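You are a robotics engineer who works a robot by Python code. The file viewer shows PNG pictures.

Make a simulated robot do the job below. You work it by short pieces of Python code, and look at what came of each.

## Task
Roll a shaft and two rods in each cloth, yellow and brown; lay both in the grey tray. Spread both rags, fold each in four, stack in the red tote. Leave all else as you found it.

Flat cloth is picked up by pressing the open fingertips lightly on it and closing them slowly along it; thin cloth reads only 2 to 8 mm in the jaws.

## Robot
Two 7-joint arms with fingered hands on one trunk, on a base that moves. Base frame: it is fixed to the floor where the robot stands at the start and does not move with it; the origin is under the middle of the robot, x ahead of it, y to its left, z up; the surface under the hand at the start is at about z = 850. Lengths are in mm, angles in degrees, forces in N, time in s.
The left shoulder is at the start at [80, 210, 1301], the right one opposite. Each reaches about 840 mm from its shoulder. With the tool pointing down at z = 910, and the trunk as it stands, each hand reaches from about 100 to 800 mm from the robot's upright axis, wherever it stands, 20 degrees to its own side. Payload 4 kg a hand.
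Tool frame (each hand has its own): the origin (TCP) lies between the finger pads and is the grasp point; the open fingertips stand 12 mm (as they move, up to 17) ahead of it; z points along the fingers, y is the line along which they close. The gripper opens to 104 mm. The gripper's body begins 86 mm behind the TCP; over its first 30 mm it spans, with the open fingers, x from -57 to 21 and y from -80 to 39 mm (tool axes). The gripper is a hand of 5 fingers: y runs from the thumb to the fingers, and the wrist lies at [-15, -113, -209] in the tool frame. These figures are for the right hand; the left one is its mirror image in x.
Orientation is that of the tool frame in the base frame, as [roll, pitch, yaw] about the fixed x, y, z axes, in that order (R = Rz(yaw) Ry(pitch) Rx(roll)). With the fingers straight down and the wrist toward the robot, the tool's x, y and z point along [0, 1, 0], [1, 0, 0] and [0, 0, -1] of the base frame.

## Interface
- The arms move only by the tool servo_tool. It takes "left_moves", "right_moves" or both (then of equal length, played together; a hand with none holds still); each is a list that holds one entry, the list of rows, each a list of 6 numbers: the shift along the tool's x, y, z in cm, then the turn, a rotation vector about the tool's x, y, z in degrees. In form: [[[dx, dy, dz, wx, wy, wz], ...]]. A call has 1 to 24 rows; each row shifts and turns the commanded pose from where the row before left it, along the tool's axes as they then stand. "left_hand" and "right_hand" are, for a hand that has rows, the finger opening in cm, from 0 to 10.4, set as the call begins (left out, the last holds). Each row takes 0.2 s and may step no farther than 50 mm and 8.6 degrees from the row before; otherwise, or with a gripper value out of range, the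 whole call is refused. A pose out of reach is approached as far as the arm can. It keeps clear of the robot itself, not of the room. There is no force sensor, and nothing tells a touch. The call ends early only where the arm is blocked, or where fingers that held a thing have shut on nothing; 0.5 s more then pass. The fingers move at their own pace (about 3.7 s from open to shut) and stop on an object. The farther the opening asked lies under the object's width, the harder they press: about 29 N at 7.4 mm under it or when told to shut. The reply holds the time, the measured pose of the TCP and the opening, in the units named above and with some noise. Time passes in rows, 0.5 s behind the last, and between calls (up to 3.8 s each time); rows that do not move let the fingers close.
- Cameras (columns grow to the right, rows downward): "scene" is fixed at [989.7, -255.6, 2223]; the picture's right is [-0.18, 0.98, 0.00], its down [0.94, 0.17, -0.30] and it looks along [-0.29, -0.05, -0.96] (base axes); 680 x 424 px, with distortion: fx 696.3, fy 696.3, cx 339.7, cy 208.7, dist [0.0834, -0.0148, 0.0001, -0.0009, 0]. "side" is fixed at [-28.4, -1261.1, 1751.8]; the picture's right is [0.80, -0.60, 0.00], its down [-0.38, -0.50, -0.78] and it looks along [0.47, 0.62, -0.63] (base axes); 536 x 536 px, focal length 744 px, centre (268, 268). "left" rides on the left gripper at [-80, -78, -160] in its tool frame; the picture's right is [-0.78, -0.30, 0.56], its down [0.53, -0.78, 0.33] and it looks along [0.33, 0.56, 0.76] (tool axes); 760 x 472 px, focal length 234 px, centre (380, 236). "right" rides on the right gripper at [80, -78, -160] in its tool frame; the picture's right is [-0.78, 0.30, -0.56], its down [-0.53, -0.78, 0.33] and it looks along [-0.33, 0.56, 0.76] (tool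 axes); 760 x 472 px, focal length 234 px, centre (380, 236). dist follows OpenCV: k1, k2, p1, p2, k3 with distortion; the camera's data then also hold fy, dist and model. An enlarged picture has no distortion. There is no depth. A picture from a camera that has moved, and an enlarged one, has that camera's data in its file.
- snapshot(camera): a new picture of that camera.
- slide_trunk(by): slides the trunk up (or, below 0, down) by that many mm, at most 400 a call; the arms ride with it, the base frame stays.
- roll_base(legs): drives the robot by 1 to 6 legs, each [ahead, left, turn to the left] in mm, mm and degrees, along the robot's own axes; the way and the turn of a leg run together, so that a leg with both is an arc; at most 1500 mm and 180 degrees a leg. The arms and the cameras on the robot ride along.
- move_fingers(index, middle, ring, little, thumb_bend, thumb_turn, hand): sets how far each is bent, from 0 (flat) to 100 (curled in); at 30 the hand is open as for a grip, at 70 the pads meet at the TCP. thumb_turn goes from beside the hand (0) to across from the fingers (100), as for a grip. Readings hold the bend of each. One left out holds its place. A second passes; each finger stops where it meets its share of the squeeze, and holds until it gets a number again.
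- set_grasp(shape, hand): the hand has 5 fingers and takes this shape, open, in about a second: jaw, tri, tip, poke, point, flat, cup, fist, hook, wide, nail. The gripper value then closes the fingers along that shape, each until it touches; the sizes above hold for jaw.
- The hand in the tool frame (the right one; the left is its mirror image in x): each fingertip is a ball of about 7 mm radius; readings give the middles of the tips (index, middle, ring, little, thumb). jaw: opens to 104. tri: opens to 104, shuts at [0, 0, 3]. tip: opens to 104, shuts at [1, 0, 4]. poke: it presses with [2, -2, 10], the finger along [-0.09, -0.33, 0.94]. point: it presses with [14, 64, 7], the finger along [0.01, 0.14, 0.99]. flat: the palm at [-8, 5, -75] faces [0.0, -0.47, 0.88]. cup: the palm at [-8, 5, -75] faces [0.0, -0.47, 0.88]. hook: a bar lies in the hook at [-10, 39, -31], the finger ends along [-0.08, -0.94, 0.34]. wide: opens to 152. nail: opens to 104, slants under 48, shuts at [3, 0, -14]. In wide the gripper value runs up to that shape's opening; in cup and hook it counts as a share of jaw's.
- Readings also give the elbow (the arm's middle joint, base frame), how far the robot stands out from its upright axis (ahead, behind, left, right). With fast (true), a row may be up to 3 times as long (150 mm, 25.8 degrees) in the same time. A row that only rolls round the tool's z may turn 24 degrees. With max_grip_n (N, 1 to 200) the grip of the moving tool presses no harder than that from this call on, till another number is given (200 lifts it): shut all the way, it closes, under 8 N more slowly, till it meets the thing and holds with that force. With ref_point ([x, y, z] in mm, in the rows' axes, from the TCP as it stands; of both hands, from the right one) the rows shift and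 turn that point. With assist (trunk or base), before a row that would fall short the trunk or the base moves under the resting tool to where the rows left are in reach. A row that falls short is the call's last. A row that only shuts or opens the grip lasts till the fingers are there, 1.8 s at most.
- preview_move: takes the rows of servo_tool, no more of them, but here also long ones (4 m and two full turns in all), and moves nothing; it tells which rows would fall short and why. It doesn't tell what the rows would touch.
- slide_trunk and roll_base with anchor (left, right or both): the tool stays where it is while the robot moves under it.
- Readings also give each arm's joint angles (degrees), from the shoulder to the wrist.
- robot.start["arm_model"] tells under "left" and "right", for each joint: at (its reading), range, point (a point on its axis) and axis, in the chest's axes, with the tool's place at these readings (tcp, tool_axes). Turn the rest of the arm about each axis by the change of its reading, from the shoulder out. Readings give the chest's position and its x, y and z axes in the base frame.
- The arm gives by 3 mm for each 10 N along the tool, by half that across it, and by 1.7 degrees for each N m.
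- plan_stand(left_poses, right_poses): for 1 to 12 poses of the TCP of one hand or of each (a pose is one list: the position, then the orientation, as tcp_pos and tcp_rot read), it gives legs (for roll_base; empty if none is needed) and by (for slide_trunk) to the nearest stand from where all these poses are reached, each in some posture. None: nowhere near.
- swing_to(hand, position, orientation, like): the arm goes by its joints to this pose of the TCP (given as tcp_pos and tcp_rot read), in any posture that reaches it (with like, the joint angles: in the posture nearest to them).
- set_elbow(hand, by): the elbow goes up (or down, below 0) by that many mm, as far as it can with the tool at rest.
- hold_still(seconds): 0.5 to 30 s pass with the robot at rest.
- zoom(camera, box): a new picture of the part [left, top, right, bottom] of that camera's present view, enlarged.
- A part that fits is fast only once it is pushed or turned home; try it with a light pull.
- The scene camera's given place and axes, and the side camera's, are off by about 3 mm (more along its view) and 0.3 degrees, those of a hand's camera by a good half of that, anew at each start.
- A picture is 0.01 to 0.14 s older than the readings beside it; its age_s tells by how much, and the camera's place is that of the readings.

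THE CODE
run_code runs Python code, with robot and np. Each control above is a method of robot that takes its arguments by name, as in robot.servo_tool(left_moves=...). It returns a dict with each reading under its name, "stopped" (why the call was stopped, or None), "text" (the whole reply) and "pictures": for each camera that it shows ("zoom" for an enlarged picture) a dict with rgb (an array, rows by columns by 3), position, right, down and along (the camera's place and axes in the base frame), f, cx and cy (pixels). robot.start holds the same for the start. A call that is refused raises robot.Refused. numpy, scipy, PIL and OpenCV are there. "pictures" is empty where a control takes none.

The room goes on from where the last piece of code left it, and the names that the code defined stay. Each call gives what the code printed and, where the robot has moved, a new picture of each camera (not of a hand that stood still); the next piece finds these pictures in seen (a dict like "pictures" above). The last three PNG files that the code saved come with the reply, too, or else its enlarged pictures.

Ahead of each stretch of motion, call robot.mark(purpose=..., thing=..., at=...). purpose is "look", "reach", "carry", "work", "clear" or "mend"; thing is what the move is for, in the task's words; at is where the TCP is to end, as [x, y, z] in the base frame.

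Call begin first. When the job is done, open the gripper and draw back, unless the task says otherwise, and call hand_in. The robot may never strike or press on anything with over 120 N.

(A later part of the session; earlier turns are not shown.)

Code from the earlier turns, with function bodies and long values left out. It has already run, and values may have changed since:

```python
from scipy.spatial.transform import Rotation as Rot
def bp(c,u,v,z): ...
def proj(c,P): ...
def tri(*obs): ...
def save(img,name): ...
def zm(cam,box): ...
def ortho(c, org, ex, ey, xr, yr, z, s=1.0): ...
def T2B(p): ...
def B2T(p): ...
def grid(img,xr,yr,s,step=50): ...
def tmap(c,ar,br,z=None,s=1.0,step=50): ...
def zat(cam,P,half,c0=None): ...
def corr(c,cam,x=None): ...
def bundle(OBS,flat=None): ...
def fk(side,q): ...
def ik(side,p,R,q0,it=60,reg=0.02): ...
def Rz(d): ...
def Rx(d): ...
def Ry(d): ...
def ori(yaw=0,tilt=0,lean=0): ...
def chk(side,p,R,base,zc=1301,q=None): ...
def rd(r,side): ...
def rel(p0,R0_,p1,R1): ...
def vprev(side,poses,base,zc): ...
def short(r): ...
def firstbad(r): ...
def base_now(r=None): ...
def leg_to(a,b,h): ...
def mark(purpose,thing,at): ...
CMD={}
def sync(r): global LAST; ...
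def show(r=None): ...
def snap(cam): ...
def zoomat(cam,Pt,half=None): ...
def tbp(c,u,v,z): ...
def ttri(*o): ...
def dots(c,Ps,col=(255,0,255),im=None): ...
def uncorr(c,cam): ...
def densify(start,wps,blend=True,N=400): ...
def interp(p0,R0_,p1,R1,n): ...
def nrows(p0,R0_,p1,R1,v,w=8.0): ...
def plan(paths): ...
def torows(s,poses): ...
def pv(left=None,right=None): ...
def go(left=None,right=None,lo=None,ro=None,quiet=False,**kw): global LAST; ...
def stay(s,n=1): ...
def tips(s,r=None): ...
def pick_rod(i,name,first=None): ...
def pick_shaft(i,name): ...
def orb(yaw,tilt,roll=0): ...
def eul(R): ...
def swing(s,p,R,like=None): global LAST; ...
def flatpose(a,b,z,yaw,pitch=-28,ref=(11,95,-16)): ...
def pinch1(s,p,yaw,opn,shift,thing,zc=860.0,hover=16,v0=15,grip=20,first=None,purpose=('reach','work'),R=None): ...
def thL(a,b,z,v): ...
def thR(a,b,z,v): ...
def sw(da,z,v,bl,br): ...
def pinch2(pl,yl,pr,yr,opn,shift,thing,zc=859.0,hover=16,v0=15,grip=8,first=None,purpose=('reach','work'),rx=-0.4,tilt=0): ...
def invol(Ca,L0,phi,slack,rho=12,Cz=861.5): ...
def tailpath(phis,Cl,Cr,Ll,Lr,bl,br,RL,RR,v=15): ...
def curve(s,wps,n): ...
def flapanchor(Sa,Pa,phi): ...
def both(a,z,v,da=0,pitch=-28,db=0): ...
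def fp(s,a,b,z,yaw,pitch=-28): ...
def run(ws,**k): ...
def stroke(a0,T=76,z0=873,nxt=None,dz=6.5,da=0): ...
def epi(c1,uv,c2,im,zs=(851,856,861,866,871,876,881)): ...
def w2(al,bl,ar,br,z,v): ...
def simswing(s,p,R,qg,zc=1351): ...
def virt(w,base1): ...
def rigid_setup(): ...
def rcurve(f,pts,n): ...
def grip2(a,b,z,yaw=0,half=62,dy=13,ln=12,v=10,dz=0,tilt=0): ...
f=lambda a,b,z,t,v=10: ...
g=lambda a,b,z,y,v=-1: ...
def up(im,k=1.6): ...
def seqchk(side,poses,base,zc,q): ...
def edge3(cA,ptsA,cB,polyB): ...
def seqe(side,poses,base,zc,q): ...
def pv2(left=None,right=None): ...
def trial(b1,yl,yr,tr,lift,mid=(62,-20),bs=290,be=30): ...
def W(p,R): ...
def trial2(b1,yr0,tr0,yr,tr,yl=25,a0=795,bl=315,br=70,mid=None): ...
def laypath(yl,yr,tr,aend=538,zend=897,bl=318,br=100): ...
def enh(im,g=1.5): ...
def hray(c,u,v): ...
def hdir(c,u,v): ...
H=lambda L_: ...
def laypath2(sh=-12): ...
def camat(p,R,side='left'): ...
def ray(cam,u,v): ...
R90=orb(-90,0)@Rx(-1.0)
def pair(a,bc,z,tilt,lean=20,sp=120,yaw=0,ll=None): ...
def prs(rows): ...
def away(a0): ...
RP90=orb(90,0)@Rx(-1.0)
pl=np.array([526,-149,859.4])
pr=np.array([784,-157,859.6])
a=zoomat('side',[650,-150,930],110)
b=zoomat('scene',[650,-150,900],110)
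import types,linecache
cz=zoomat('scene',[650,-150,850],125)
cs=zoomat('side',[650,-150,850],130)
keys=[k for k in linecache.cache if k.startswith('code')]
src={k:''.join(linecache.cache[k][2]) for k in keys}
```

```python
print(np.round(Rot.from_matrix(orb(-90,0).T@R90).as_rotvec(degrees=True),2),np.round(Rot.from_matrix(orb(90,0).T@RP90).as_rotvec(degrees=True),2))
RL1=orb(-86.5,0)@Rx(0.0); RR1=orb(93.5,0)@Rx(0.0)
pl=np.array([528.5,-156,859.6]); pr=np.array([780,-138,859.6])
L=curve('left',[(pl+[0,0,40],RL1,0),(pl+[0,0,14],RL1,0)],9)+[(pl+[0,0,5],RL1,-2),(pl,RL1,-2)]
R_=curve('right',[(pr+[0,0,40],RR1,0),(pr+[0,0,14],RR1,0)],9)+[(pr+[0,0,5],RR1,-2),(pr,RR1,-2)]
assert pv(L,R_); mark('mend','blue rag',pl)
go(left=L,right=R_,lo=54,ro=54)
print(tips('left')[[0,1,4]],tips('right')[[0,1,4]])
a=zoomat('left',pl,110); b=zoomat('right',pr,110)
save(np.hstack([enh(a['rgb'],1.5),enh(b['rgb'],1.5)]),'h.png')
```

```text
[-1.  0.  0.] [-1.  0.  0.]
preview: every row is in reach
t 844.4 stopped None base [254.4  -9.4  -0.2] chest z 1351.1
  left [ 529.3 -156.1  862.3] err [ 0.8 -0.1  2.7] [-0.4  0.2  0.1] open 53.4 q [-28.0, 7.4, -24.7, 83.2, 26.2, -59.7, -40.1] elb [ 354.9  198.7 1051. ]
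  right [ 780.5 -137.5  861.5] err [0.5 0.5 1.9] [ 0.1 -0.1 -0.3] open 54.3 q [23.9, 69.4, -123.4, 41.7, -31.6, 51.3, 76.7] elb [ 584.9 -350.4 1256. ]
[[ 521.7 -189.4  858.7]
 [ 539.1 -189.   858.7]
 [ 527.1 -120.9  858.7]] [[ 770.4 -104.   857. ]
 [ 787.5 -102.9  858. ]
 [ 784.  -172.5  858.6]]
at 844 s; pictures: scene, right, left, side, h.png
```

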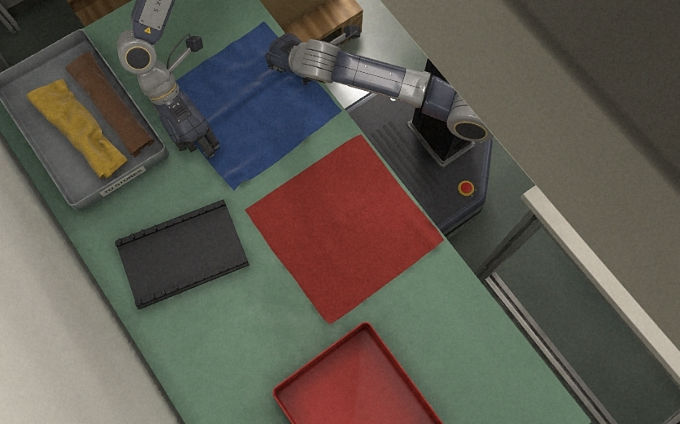

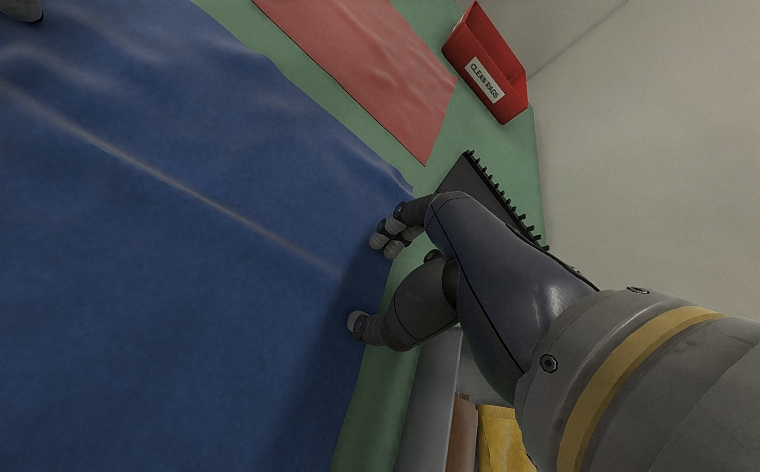

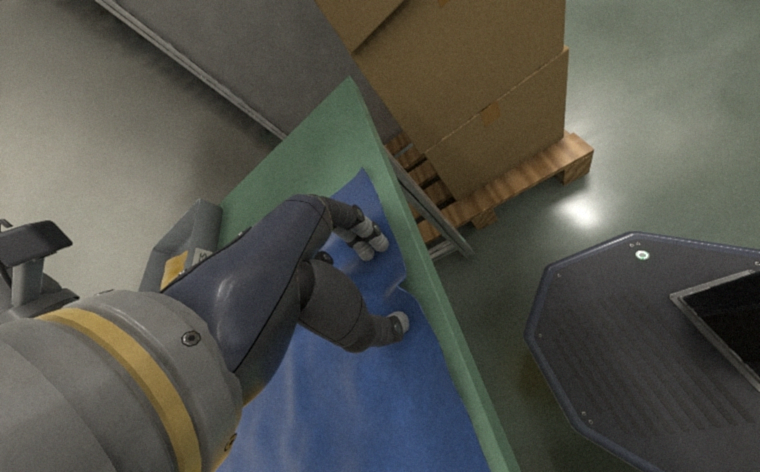

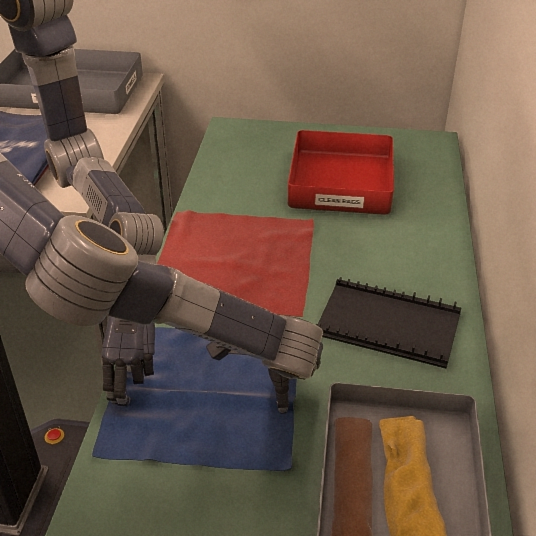

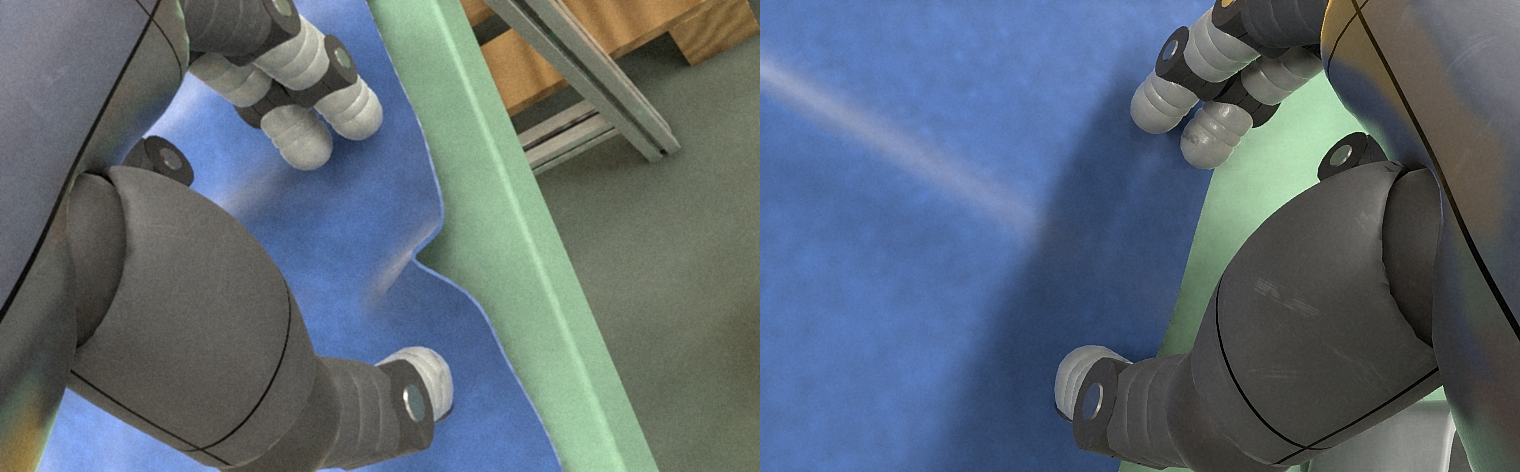

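```python
mark('work','blue rag',pl)
go(left=[(pl+[0,0,.3],RL1,-10),(pl+[0,0,.3],RL1,-2)],right=[(pr+[0,0,.3],RR1,-10),(pr+[0,0,.3],RR1,-2)],lo=0,ro=0,max_grip_n=12)
print(tips('left')[[0,1,4]],tips('right')[[0,1,4]])
a=zoomat('left',pl,80); b=zoomat('right',pr,80)
save(np.hstack([enh(a['rgb'],1.5),enh(b['rgb'],1.5)]),'h.png')
cs=zoomat('side',[650,-150,850],130)
save(enh(tmap(cs,(480,830),(-330,30),851,2.6),1.4),'m2.png')
```

```text
t 849.5 stopped None base [254.4  -9.4  -0.2] chest z 1350.8
  left [ 530.1 -156.5  863.3] err [ 1.6 -0.5  3.4] [-0.2 -0.   0.2] open 0.0 q [-28.1, 7.7, -24.7, 83.3, 25.9, -60.0, -39.7] elb [ 355.6  198.  1051. ]
  right [ 781.6 -138.2  862.5] err [ 1.6 -0.2  2.6] [ 0.  -0.2  0. ] open 0.0 q [23.8, 69.6, -123.3, 41.5, -31.7, 51.6, 76.5] elb [ 585.6 -349.7 1256. ]
[[ 520.3 -158.9  859.5]
 [ 537.8 -157.   858.4]
 [ 528.8 -143.8  860. ]] [[ 773.3 -136.   858.4]
 [ 787.9 -135.6  858.6]
 [ 782.5 -150.6  858.2]]
at 850 s; pictures: scene, right, left, side, h.png, m2.png
```

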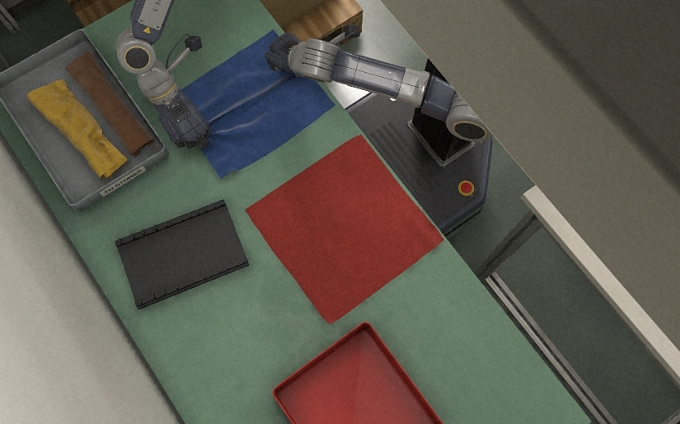

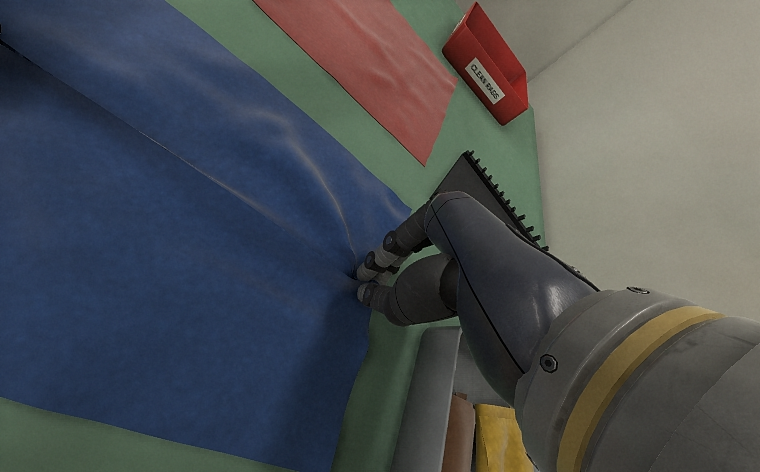

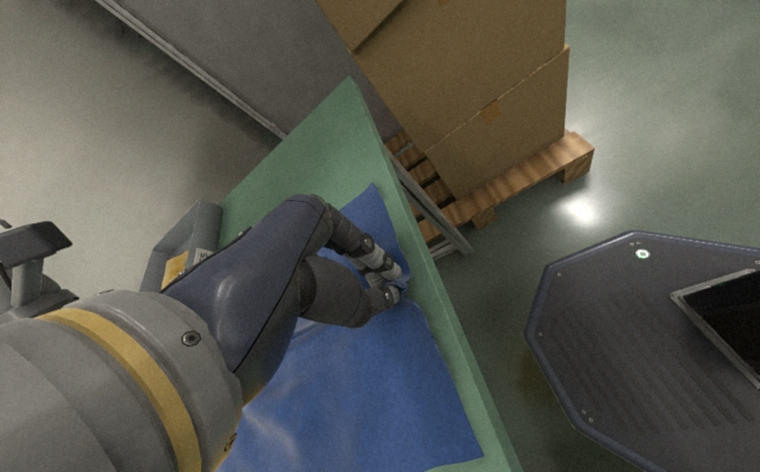

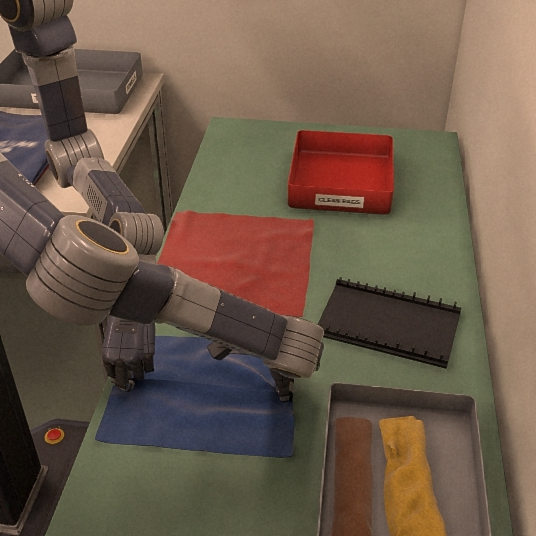

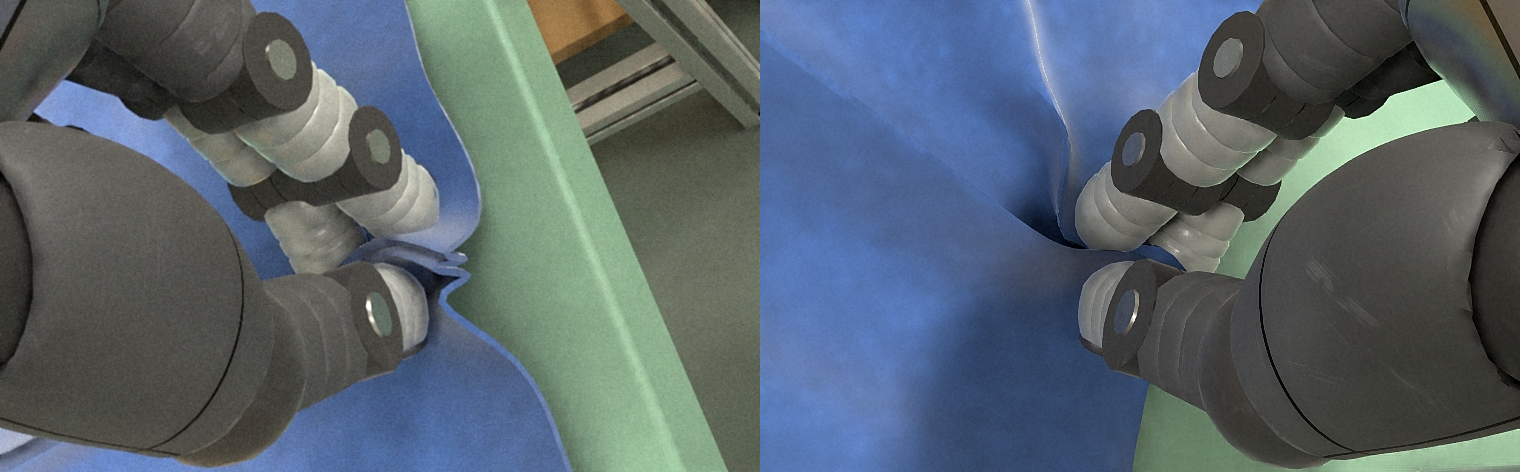

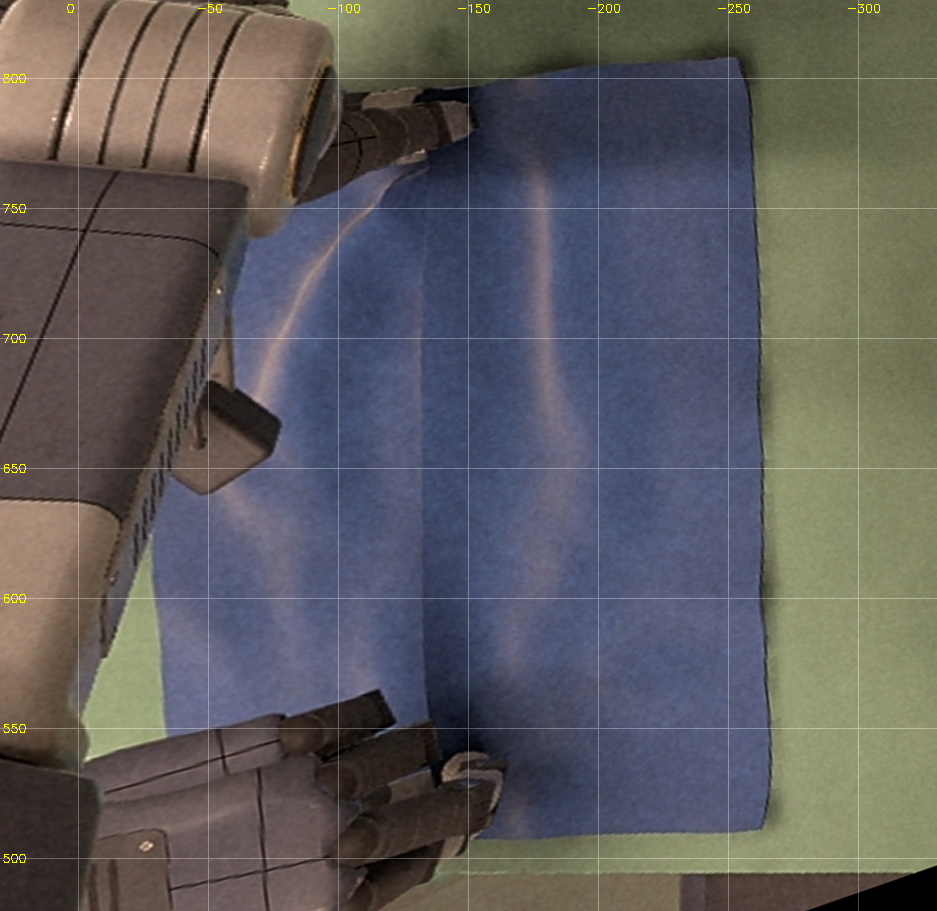

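```python
RL2=orb(-90,0); RR2=orb(90,0)
L=curve('left',[([528,-155,920],RL1,0),([527,-150,1000],RL2,0)],12)
R_=curve('right',[([780,-140,920],RR1,0),([780,-150,1000],RR2,0)],12)
assert pv(L,R_); mark('work','blue rag',L[-1][0])
r=go(left=L,right=R_); print(r['stands out'])
print(tips('left')[[0,1,4]],tips('right')[[0,1,4]])
a=zoomat('side',[650,-150,920],110); save(enh(a['rgb'],1.4),'d.png')
b=zoomat('scene',[650,-150,920],110); save(enh(b['rgb'],1.4),'s.png')
zl=zoomat('left',[560,-150,930],170); zr=zoomat('right',[720,-150,930],170)
save(np.hstack([enh(zl['rgb'],1.5),enh(zr['rgb'],1.7)]),'h.png')
```

```text
preview: every row is in reach
t 852.3 stopped None base [254.4  -9.4  -0.2] chest z 1350.5
  left [ 528.  -149.5  998.9] err [ 1.   0.5 -1.1] [-0.   0.1  0.2] open 0.0 q [-27.9, 15.7, -24.4, 102.4, 27.4, -85.2, -30.9] elb [ 392.9  178.4 1056.9]
  right [ 780.6 -150.1  999.3] err [ 0.6 -0.1 -0.7] [0.2 0.  0.2] open 0.0 q [32.9, 91.0, -124.5, 65.0, -28.4, 50.2, 90.2] elb [ 573.6 -396.2 1367. ]
[590.0, 270.0, 300.0, 460.0]
[[ 518.3 -150.8  996.1]
 [ 535.7 -150.4  994. ]
 [ 527.5 -136.7  995.6]] [[ 772.4 -147.4  995.2]
 [ 787.8 -148.2  994.1]
 [ 780.7 -162.5  995. ]]
at 853 s; pictures: scene, right, left, side, d.png, s.png, h.png
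```

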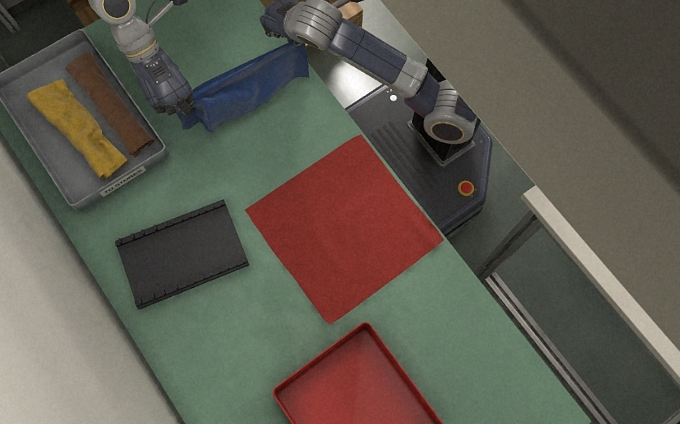

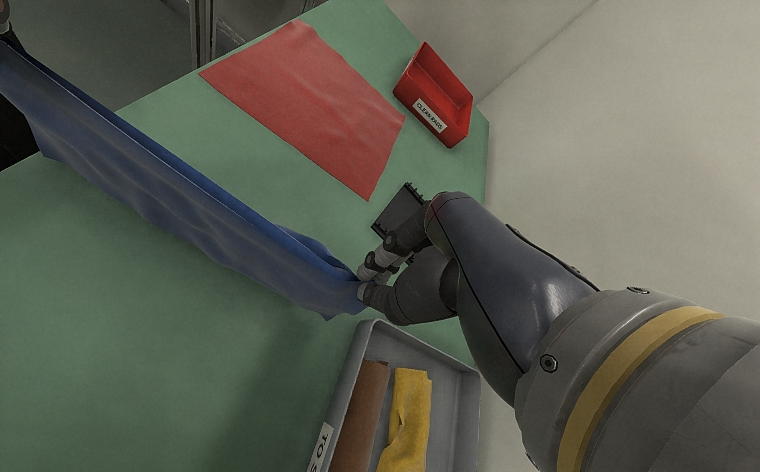

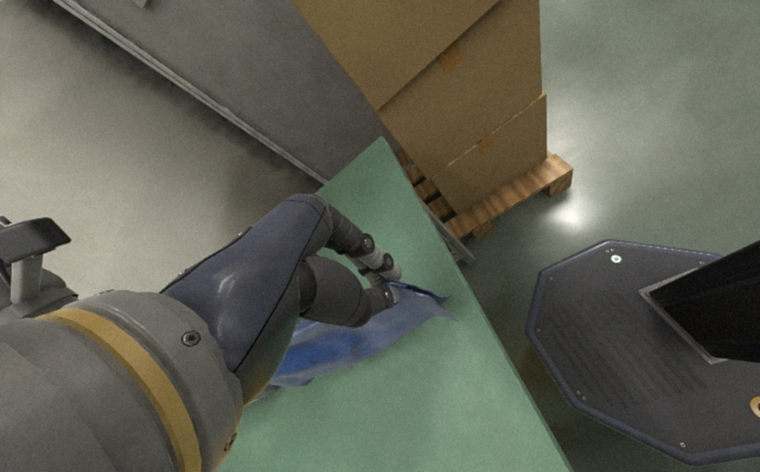

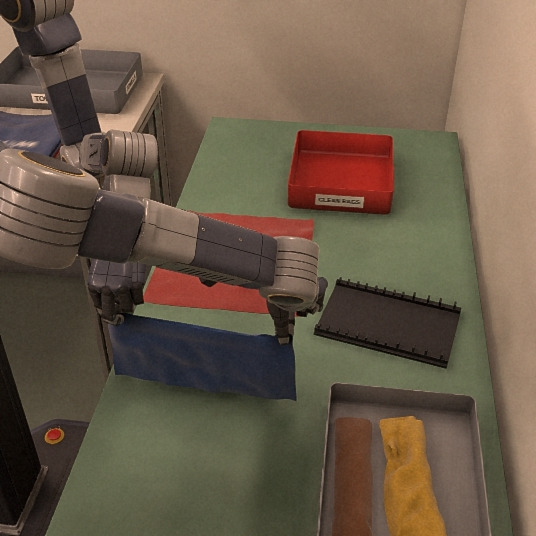

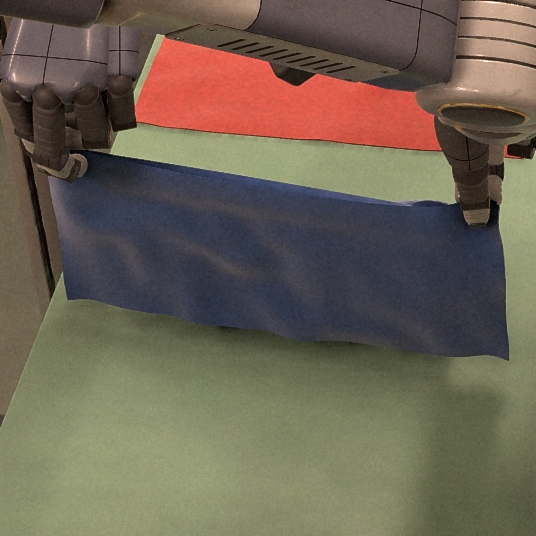

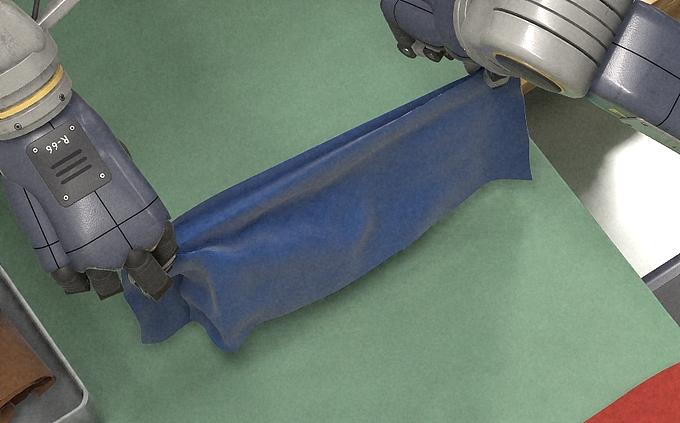

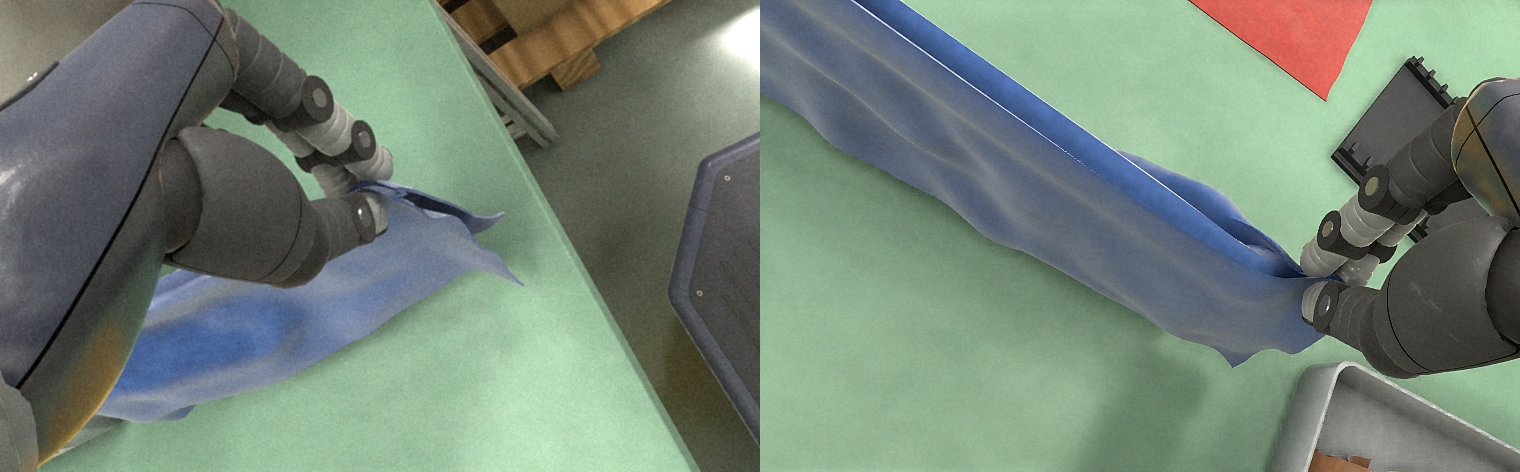

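```python
print('near -b',ttri((zl,503,213),(a,67,299)))
print('near +b',ttri((zl,524,287),(b,531,180)))
print('far -b',ttri((zr,475,367),(a,509,360)))
print('far ?',ttri((zr,475,367),(b,143,344)))
z1=zoomat('scene',[760,-150,960],57); z2=zoomat('scene',[570,-150,980],57)
save(np.hstack([enh(z1['rgb'],1.7),enh(z2['rgb'],1.7)]),'s.png')
z3=zoomat('right',[740,-150,995],75); z4=zoomat('left',[520,-147,990],64)
save(np.hstack([enh(z3['rgb'],2),enh(z4['rgb'],1.6)]),'h.png')
z5=zoomat('side',[740,-150,995],45); z6=zoomat('side',[570,-150,995],45)
save(np.hstack([enh(z6['rgb'],1.8),enh(z5['rgb'],1.8)]),'d.png')
```

```text
near -b (array([ 513.2, -149.1,  871.3]), array([0.4, 0.4]))
near +b (array([ 520.1, -111.8,  878.9]), array([1.7, 1.7]))
far -b (array([ 803.9, -167.8,  874.9]), array([2., 2.]))
far ? (array([ 804.3, -168. ,  869.5]), array([0.4, 0.4]))
at 854 s; pictures: s.png, h.png, d.png
```

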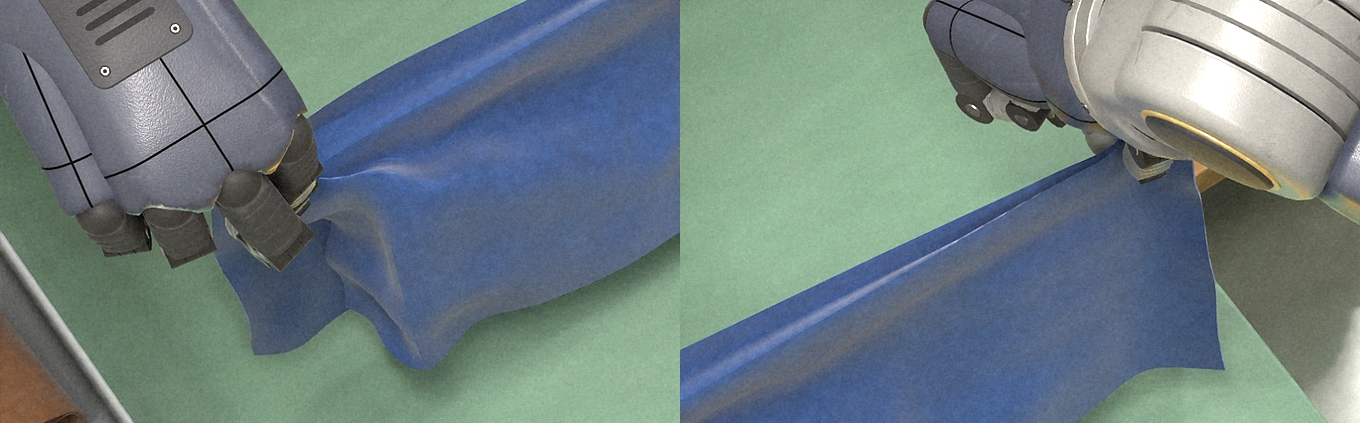

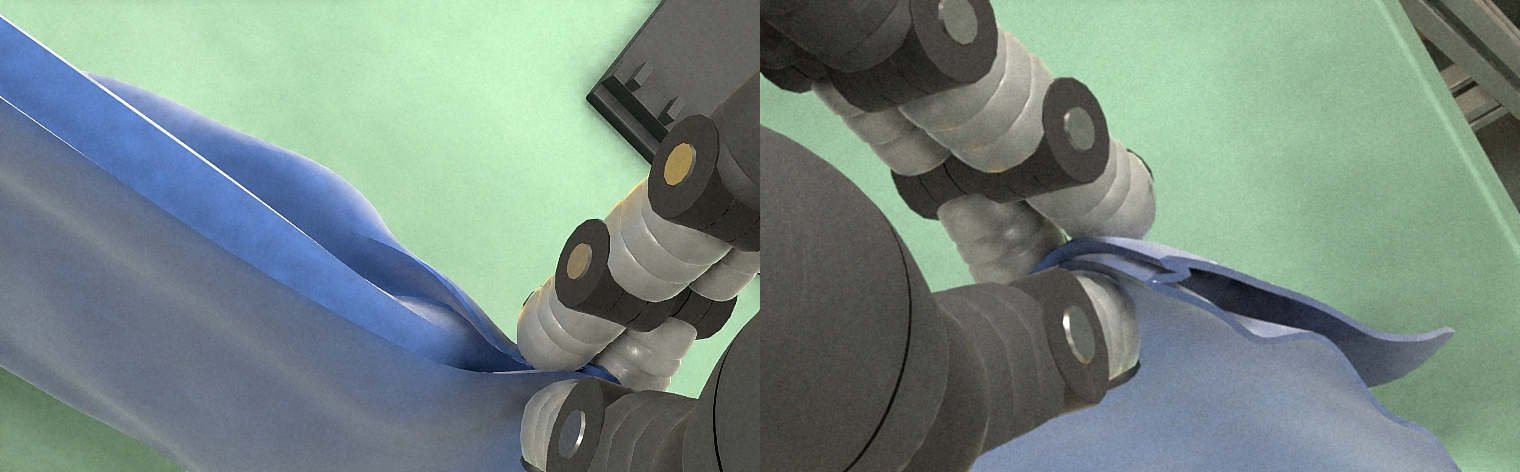

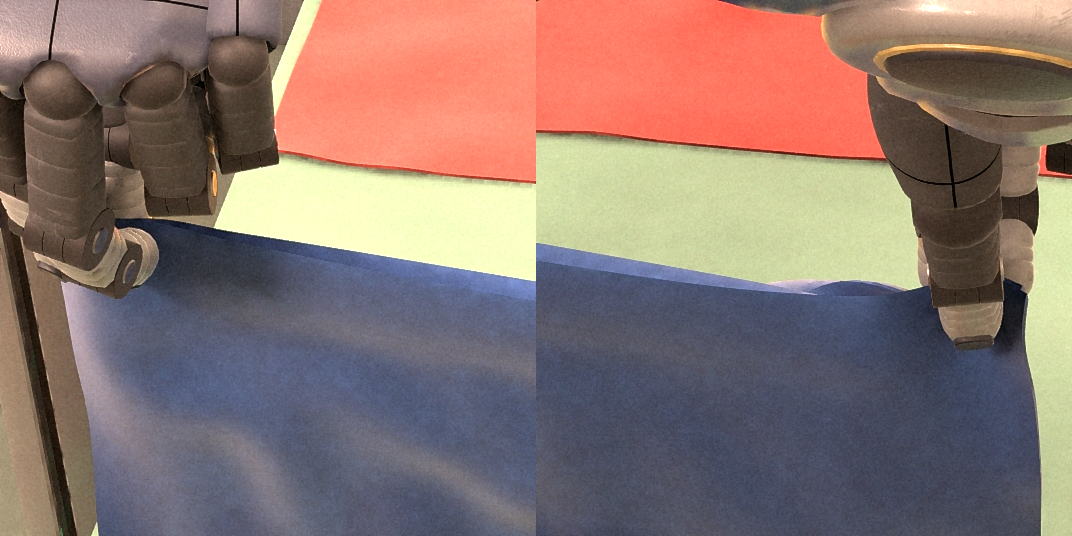

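```python
P=[(-50,1008,0),(22,1004,3),(10,980,8),(-25,955,12),(-76,909,15),(-112,877,16)]
for aL,aR in ((530,784),):
    L=curve('left',[([aL,b_,z],orb(-90,0,t),0) for b_,z,t in P],24)
    R_=curve('right',[([aR,b_,z],orb(90,0,t),0) for b_,z,t in P],24)
    print(pv(L,R_))
    print(np.round([w[0] for w in L],0)[:,1:].tolist())
```

```text
preview: every row is in reach
True
[[-142.0, 1001.0], [-133.0, 1001.0], [-122.0, 1002.0], [-109.0, 1003.0], [-95.0, 1004.0], [-80.0, 1005.0], [-64.0, 1006.0], [-47.0, 1007.0], [-30.0, 1007.0], [-12.0, 1006.0], [6.0, 1003.0], [16.0, 992.0], [6.0, 979.0], [-8.0, 967.0], [-22.0, 956.0], [-35.0, 945.0], [-48.0, 934.0], [-60.0, 923.0], [-71.0, 913.0], [-82.0, 904.0], [-91.0, 896.0], [-99.0, 888.0], [-106.0, 882.0], [-112.0, 877.0]]
at 854 s; pictures: scene, side
```

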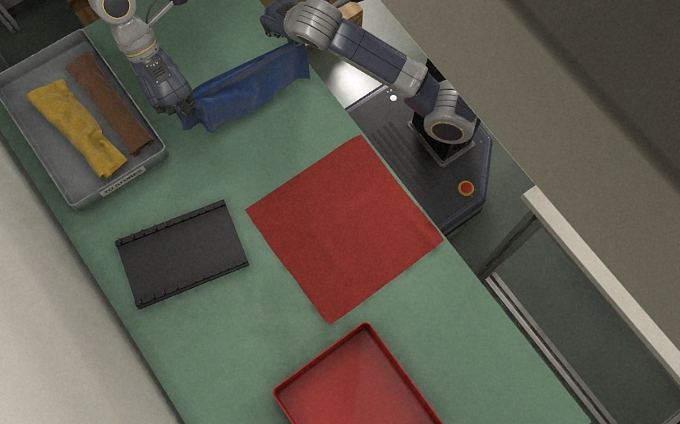

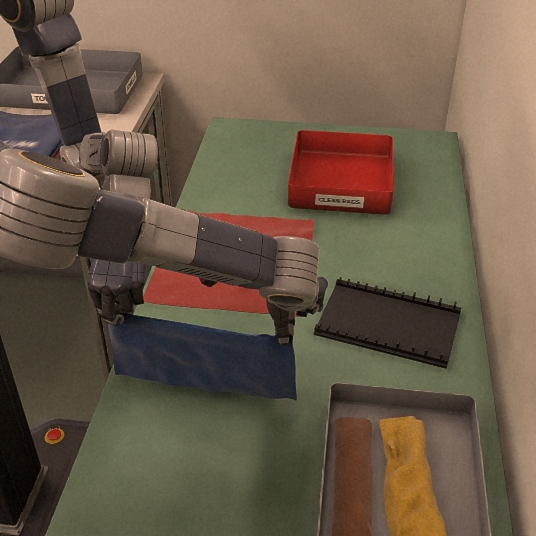

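```python
P=[(-55,1008,0),(15,1004,3),(3,980,8),(-32,955,12),(-83,909,15),(-119,877,16)]
L=curve('left',[([527,b_,z],orb(-90,0,t),0) for b_,z,t in P],24)
R_=curve('right',[([781,b_,z],orb(90,0,t),0) for b_,z,t in P],24)
assert pv(L,R_); mark('work','blue rag',L[-1][0])
r=go(left=L,right=R_); print(r['stands out'])
a=zoomat('side',[650,-70,860],110); save(enh(a['rgb'],1.4),'d.png')
b=zoomat('scene',[650,-70,860],110); save(enh(tmap(b,(480,830),(-200,80),853,2.6),1.5),'s.png')
zl=zoomat('left',[560,-90,860],170); zr=zoomat('right',[740,-90,860],170)
save(np.hstack([enh(zl['rgb'],1.5),enh(zr['rgb'],1.7)]),'h.png')
```

```text
preview: every row is in reach
t 858.9 stopped None base [254.4  -9.4  -0.2] chest z 1350.5
  left [ 527.8 -118.5  876.5] err [ 0.8  0.5 -0.5] [ 0.   0.  -0.2] open 0.0 q [-29.6, 13.3, -27.5, 85.0, 17.5, -79.1, -33.4] elb [ 382.4  183.4 1055. ]
  right [ 780.9 -119.   876.2] err [-0.1  0.  -0.8] [-0.1  0.1  0.2] open 0.0 q [28.0, 63.1, -114.1, 36.8, -24.8, 59.7, 66.5] elb [ 562.1 -362.9 1222. ]
[600.0, 270.0, 300.0, 420.0]
at 860 s; pictures: scene, right, left, side, d.png, s.png, h.png
```

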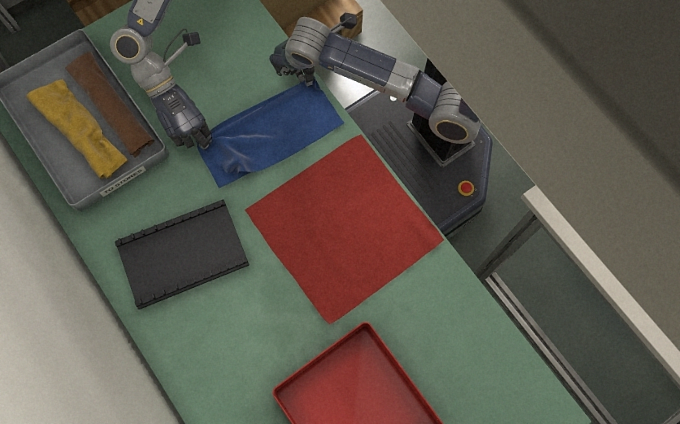

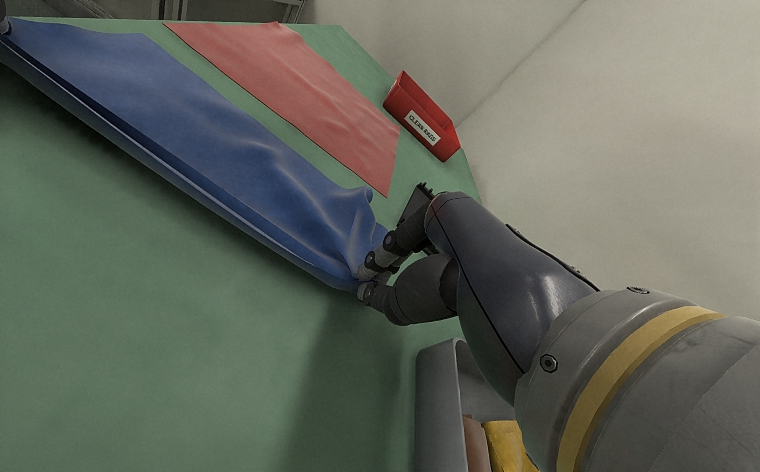

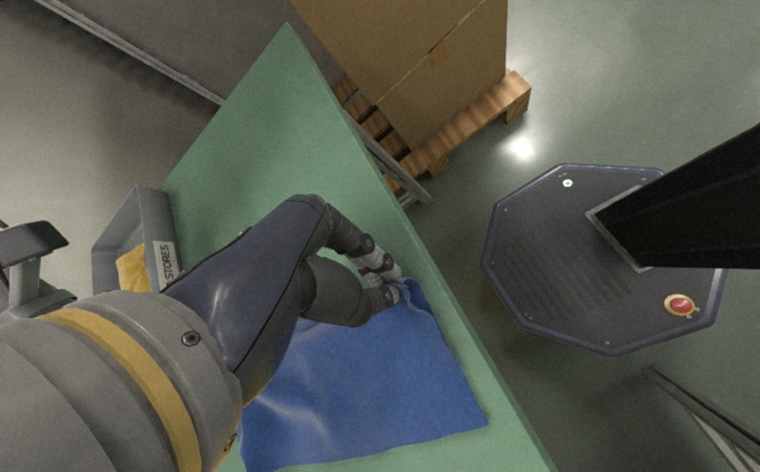

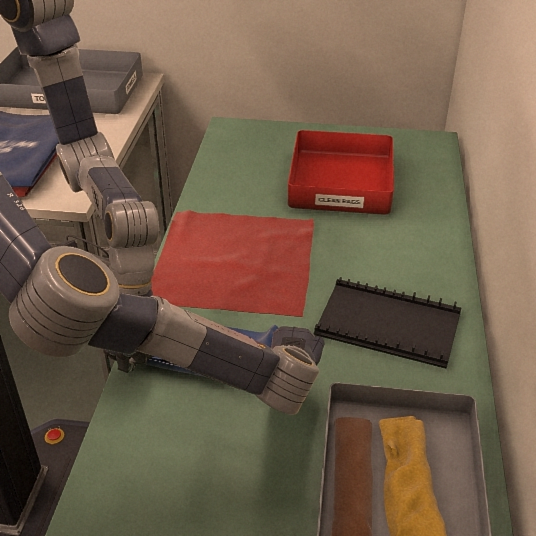

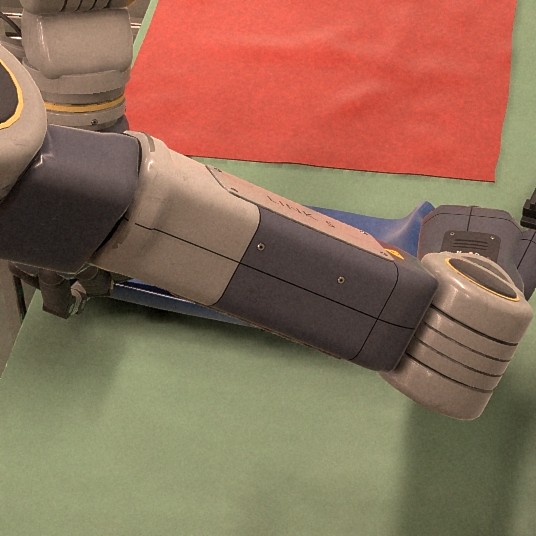

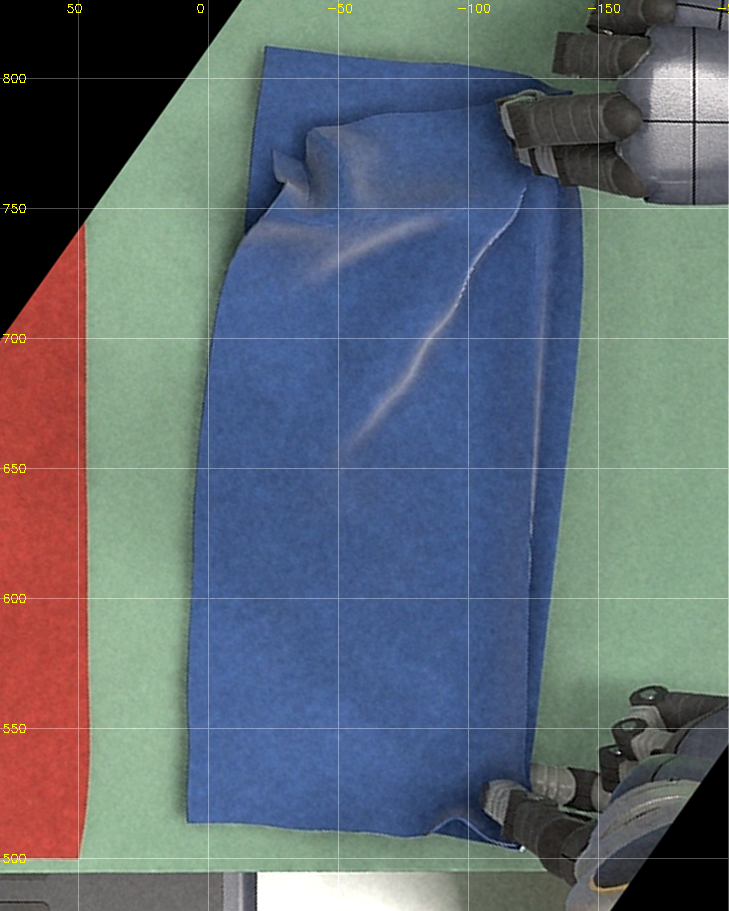

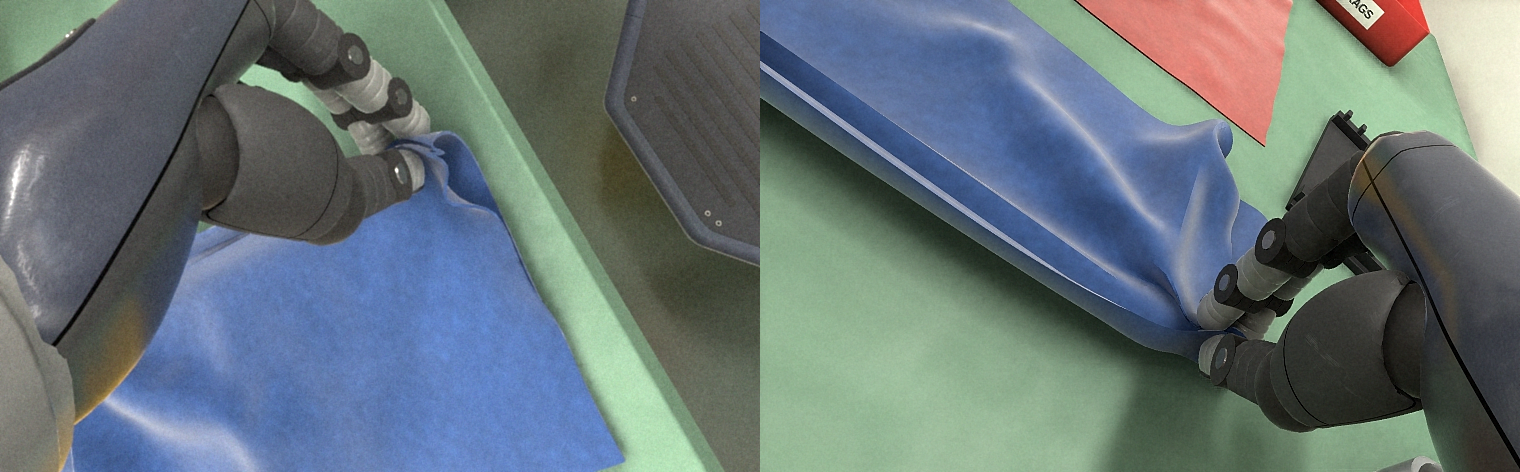

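```python
pL,_=CMD['left']; pR,_=CMD['right']
L=[(pL+[0,-5,-2],orb(-90,0,14),-2),(pL+[0,-13,0],orb(-90,0,11),-3),(pL+[0,-14,16],orb(-90,0,7),-2),(pL+[0,-8,45],orb(-90,0,2),-2)]
R_=[(pR+[0,-5,-2],orb(90,0,14),-2),(pR+[0,-13,0],orb(90,0,11),-3),(pR+[0,-14,16],orb(90,0,7),-2),(pR+[0,-8,45],orb(90,0,2),-2)]
assert pv(L,R_); mark('clear','blue rag',L[-1][0])
r=go(left=L,right=R_,lo=40,ro=40)
a=zoomat('side',[650,-70,860],110); save(enh(a['rgb'],1.4),'d.png')
b=zoomat('scene',[650,-70,860],110); save(enh(tmap(b,(480,830),(-200,80),853,2.6),1.5),'s.png')
zl=zoomat('left',[560,-90,860],170); zr=zoomat('right',[750,-70,860],110)
save(np.hstack([enh(zl['rgb'],1.5),enh(zr['rgb'],1.7)]),'h.png')
```

```text
preview: every row is in reach
t 862.5 stopped None base [254.4  -9.4  -0.2] chest z 1350.5
  left [ 528.6 -126.   921.1] err [ 1.6  1.  -0.9] [ 0.2  0.1 -0. ] open 41.4 q [-24.9, 7.3, -23.9, 95.9, 25.5, -75.7, -40.9] elb [ 354.3  200.8 1051. ]
  right [ 781.7 -127.1  921.1] err [ 0.7 -0.1 -0.9] [ 0.  -0.1  0.1] open 41.1 q [28.8, 77.9, -123.2, 55.1, -31.4, 47.7, 85.1] elb [ 582.4 -376.6 1298. ]
at 863 s; pictures: scene, right, left, side, d.png, s.png, h.png
```

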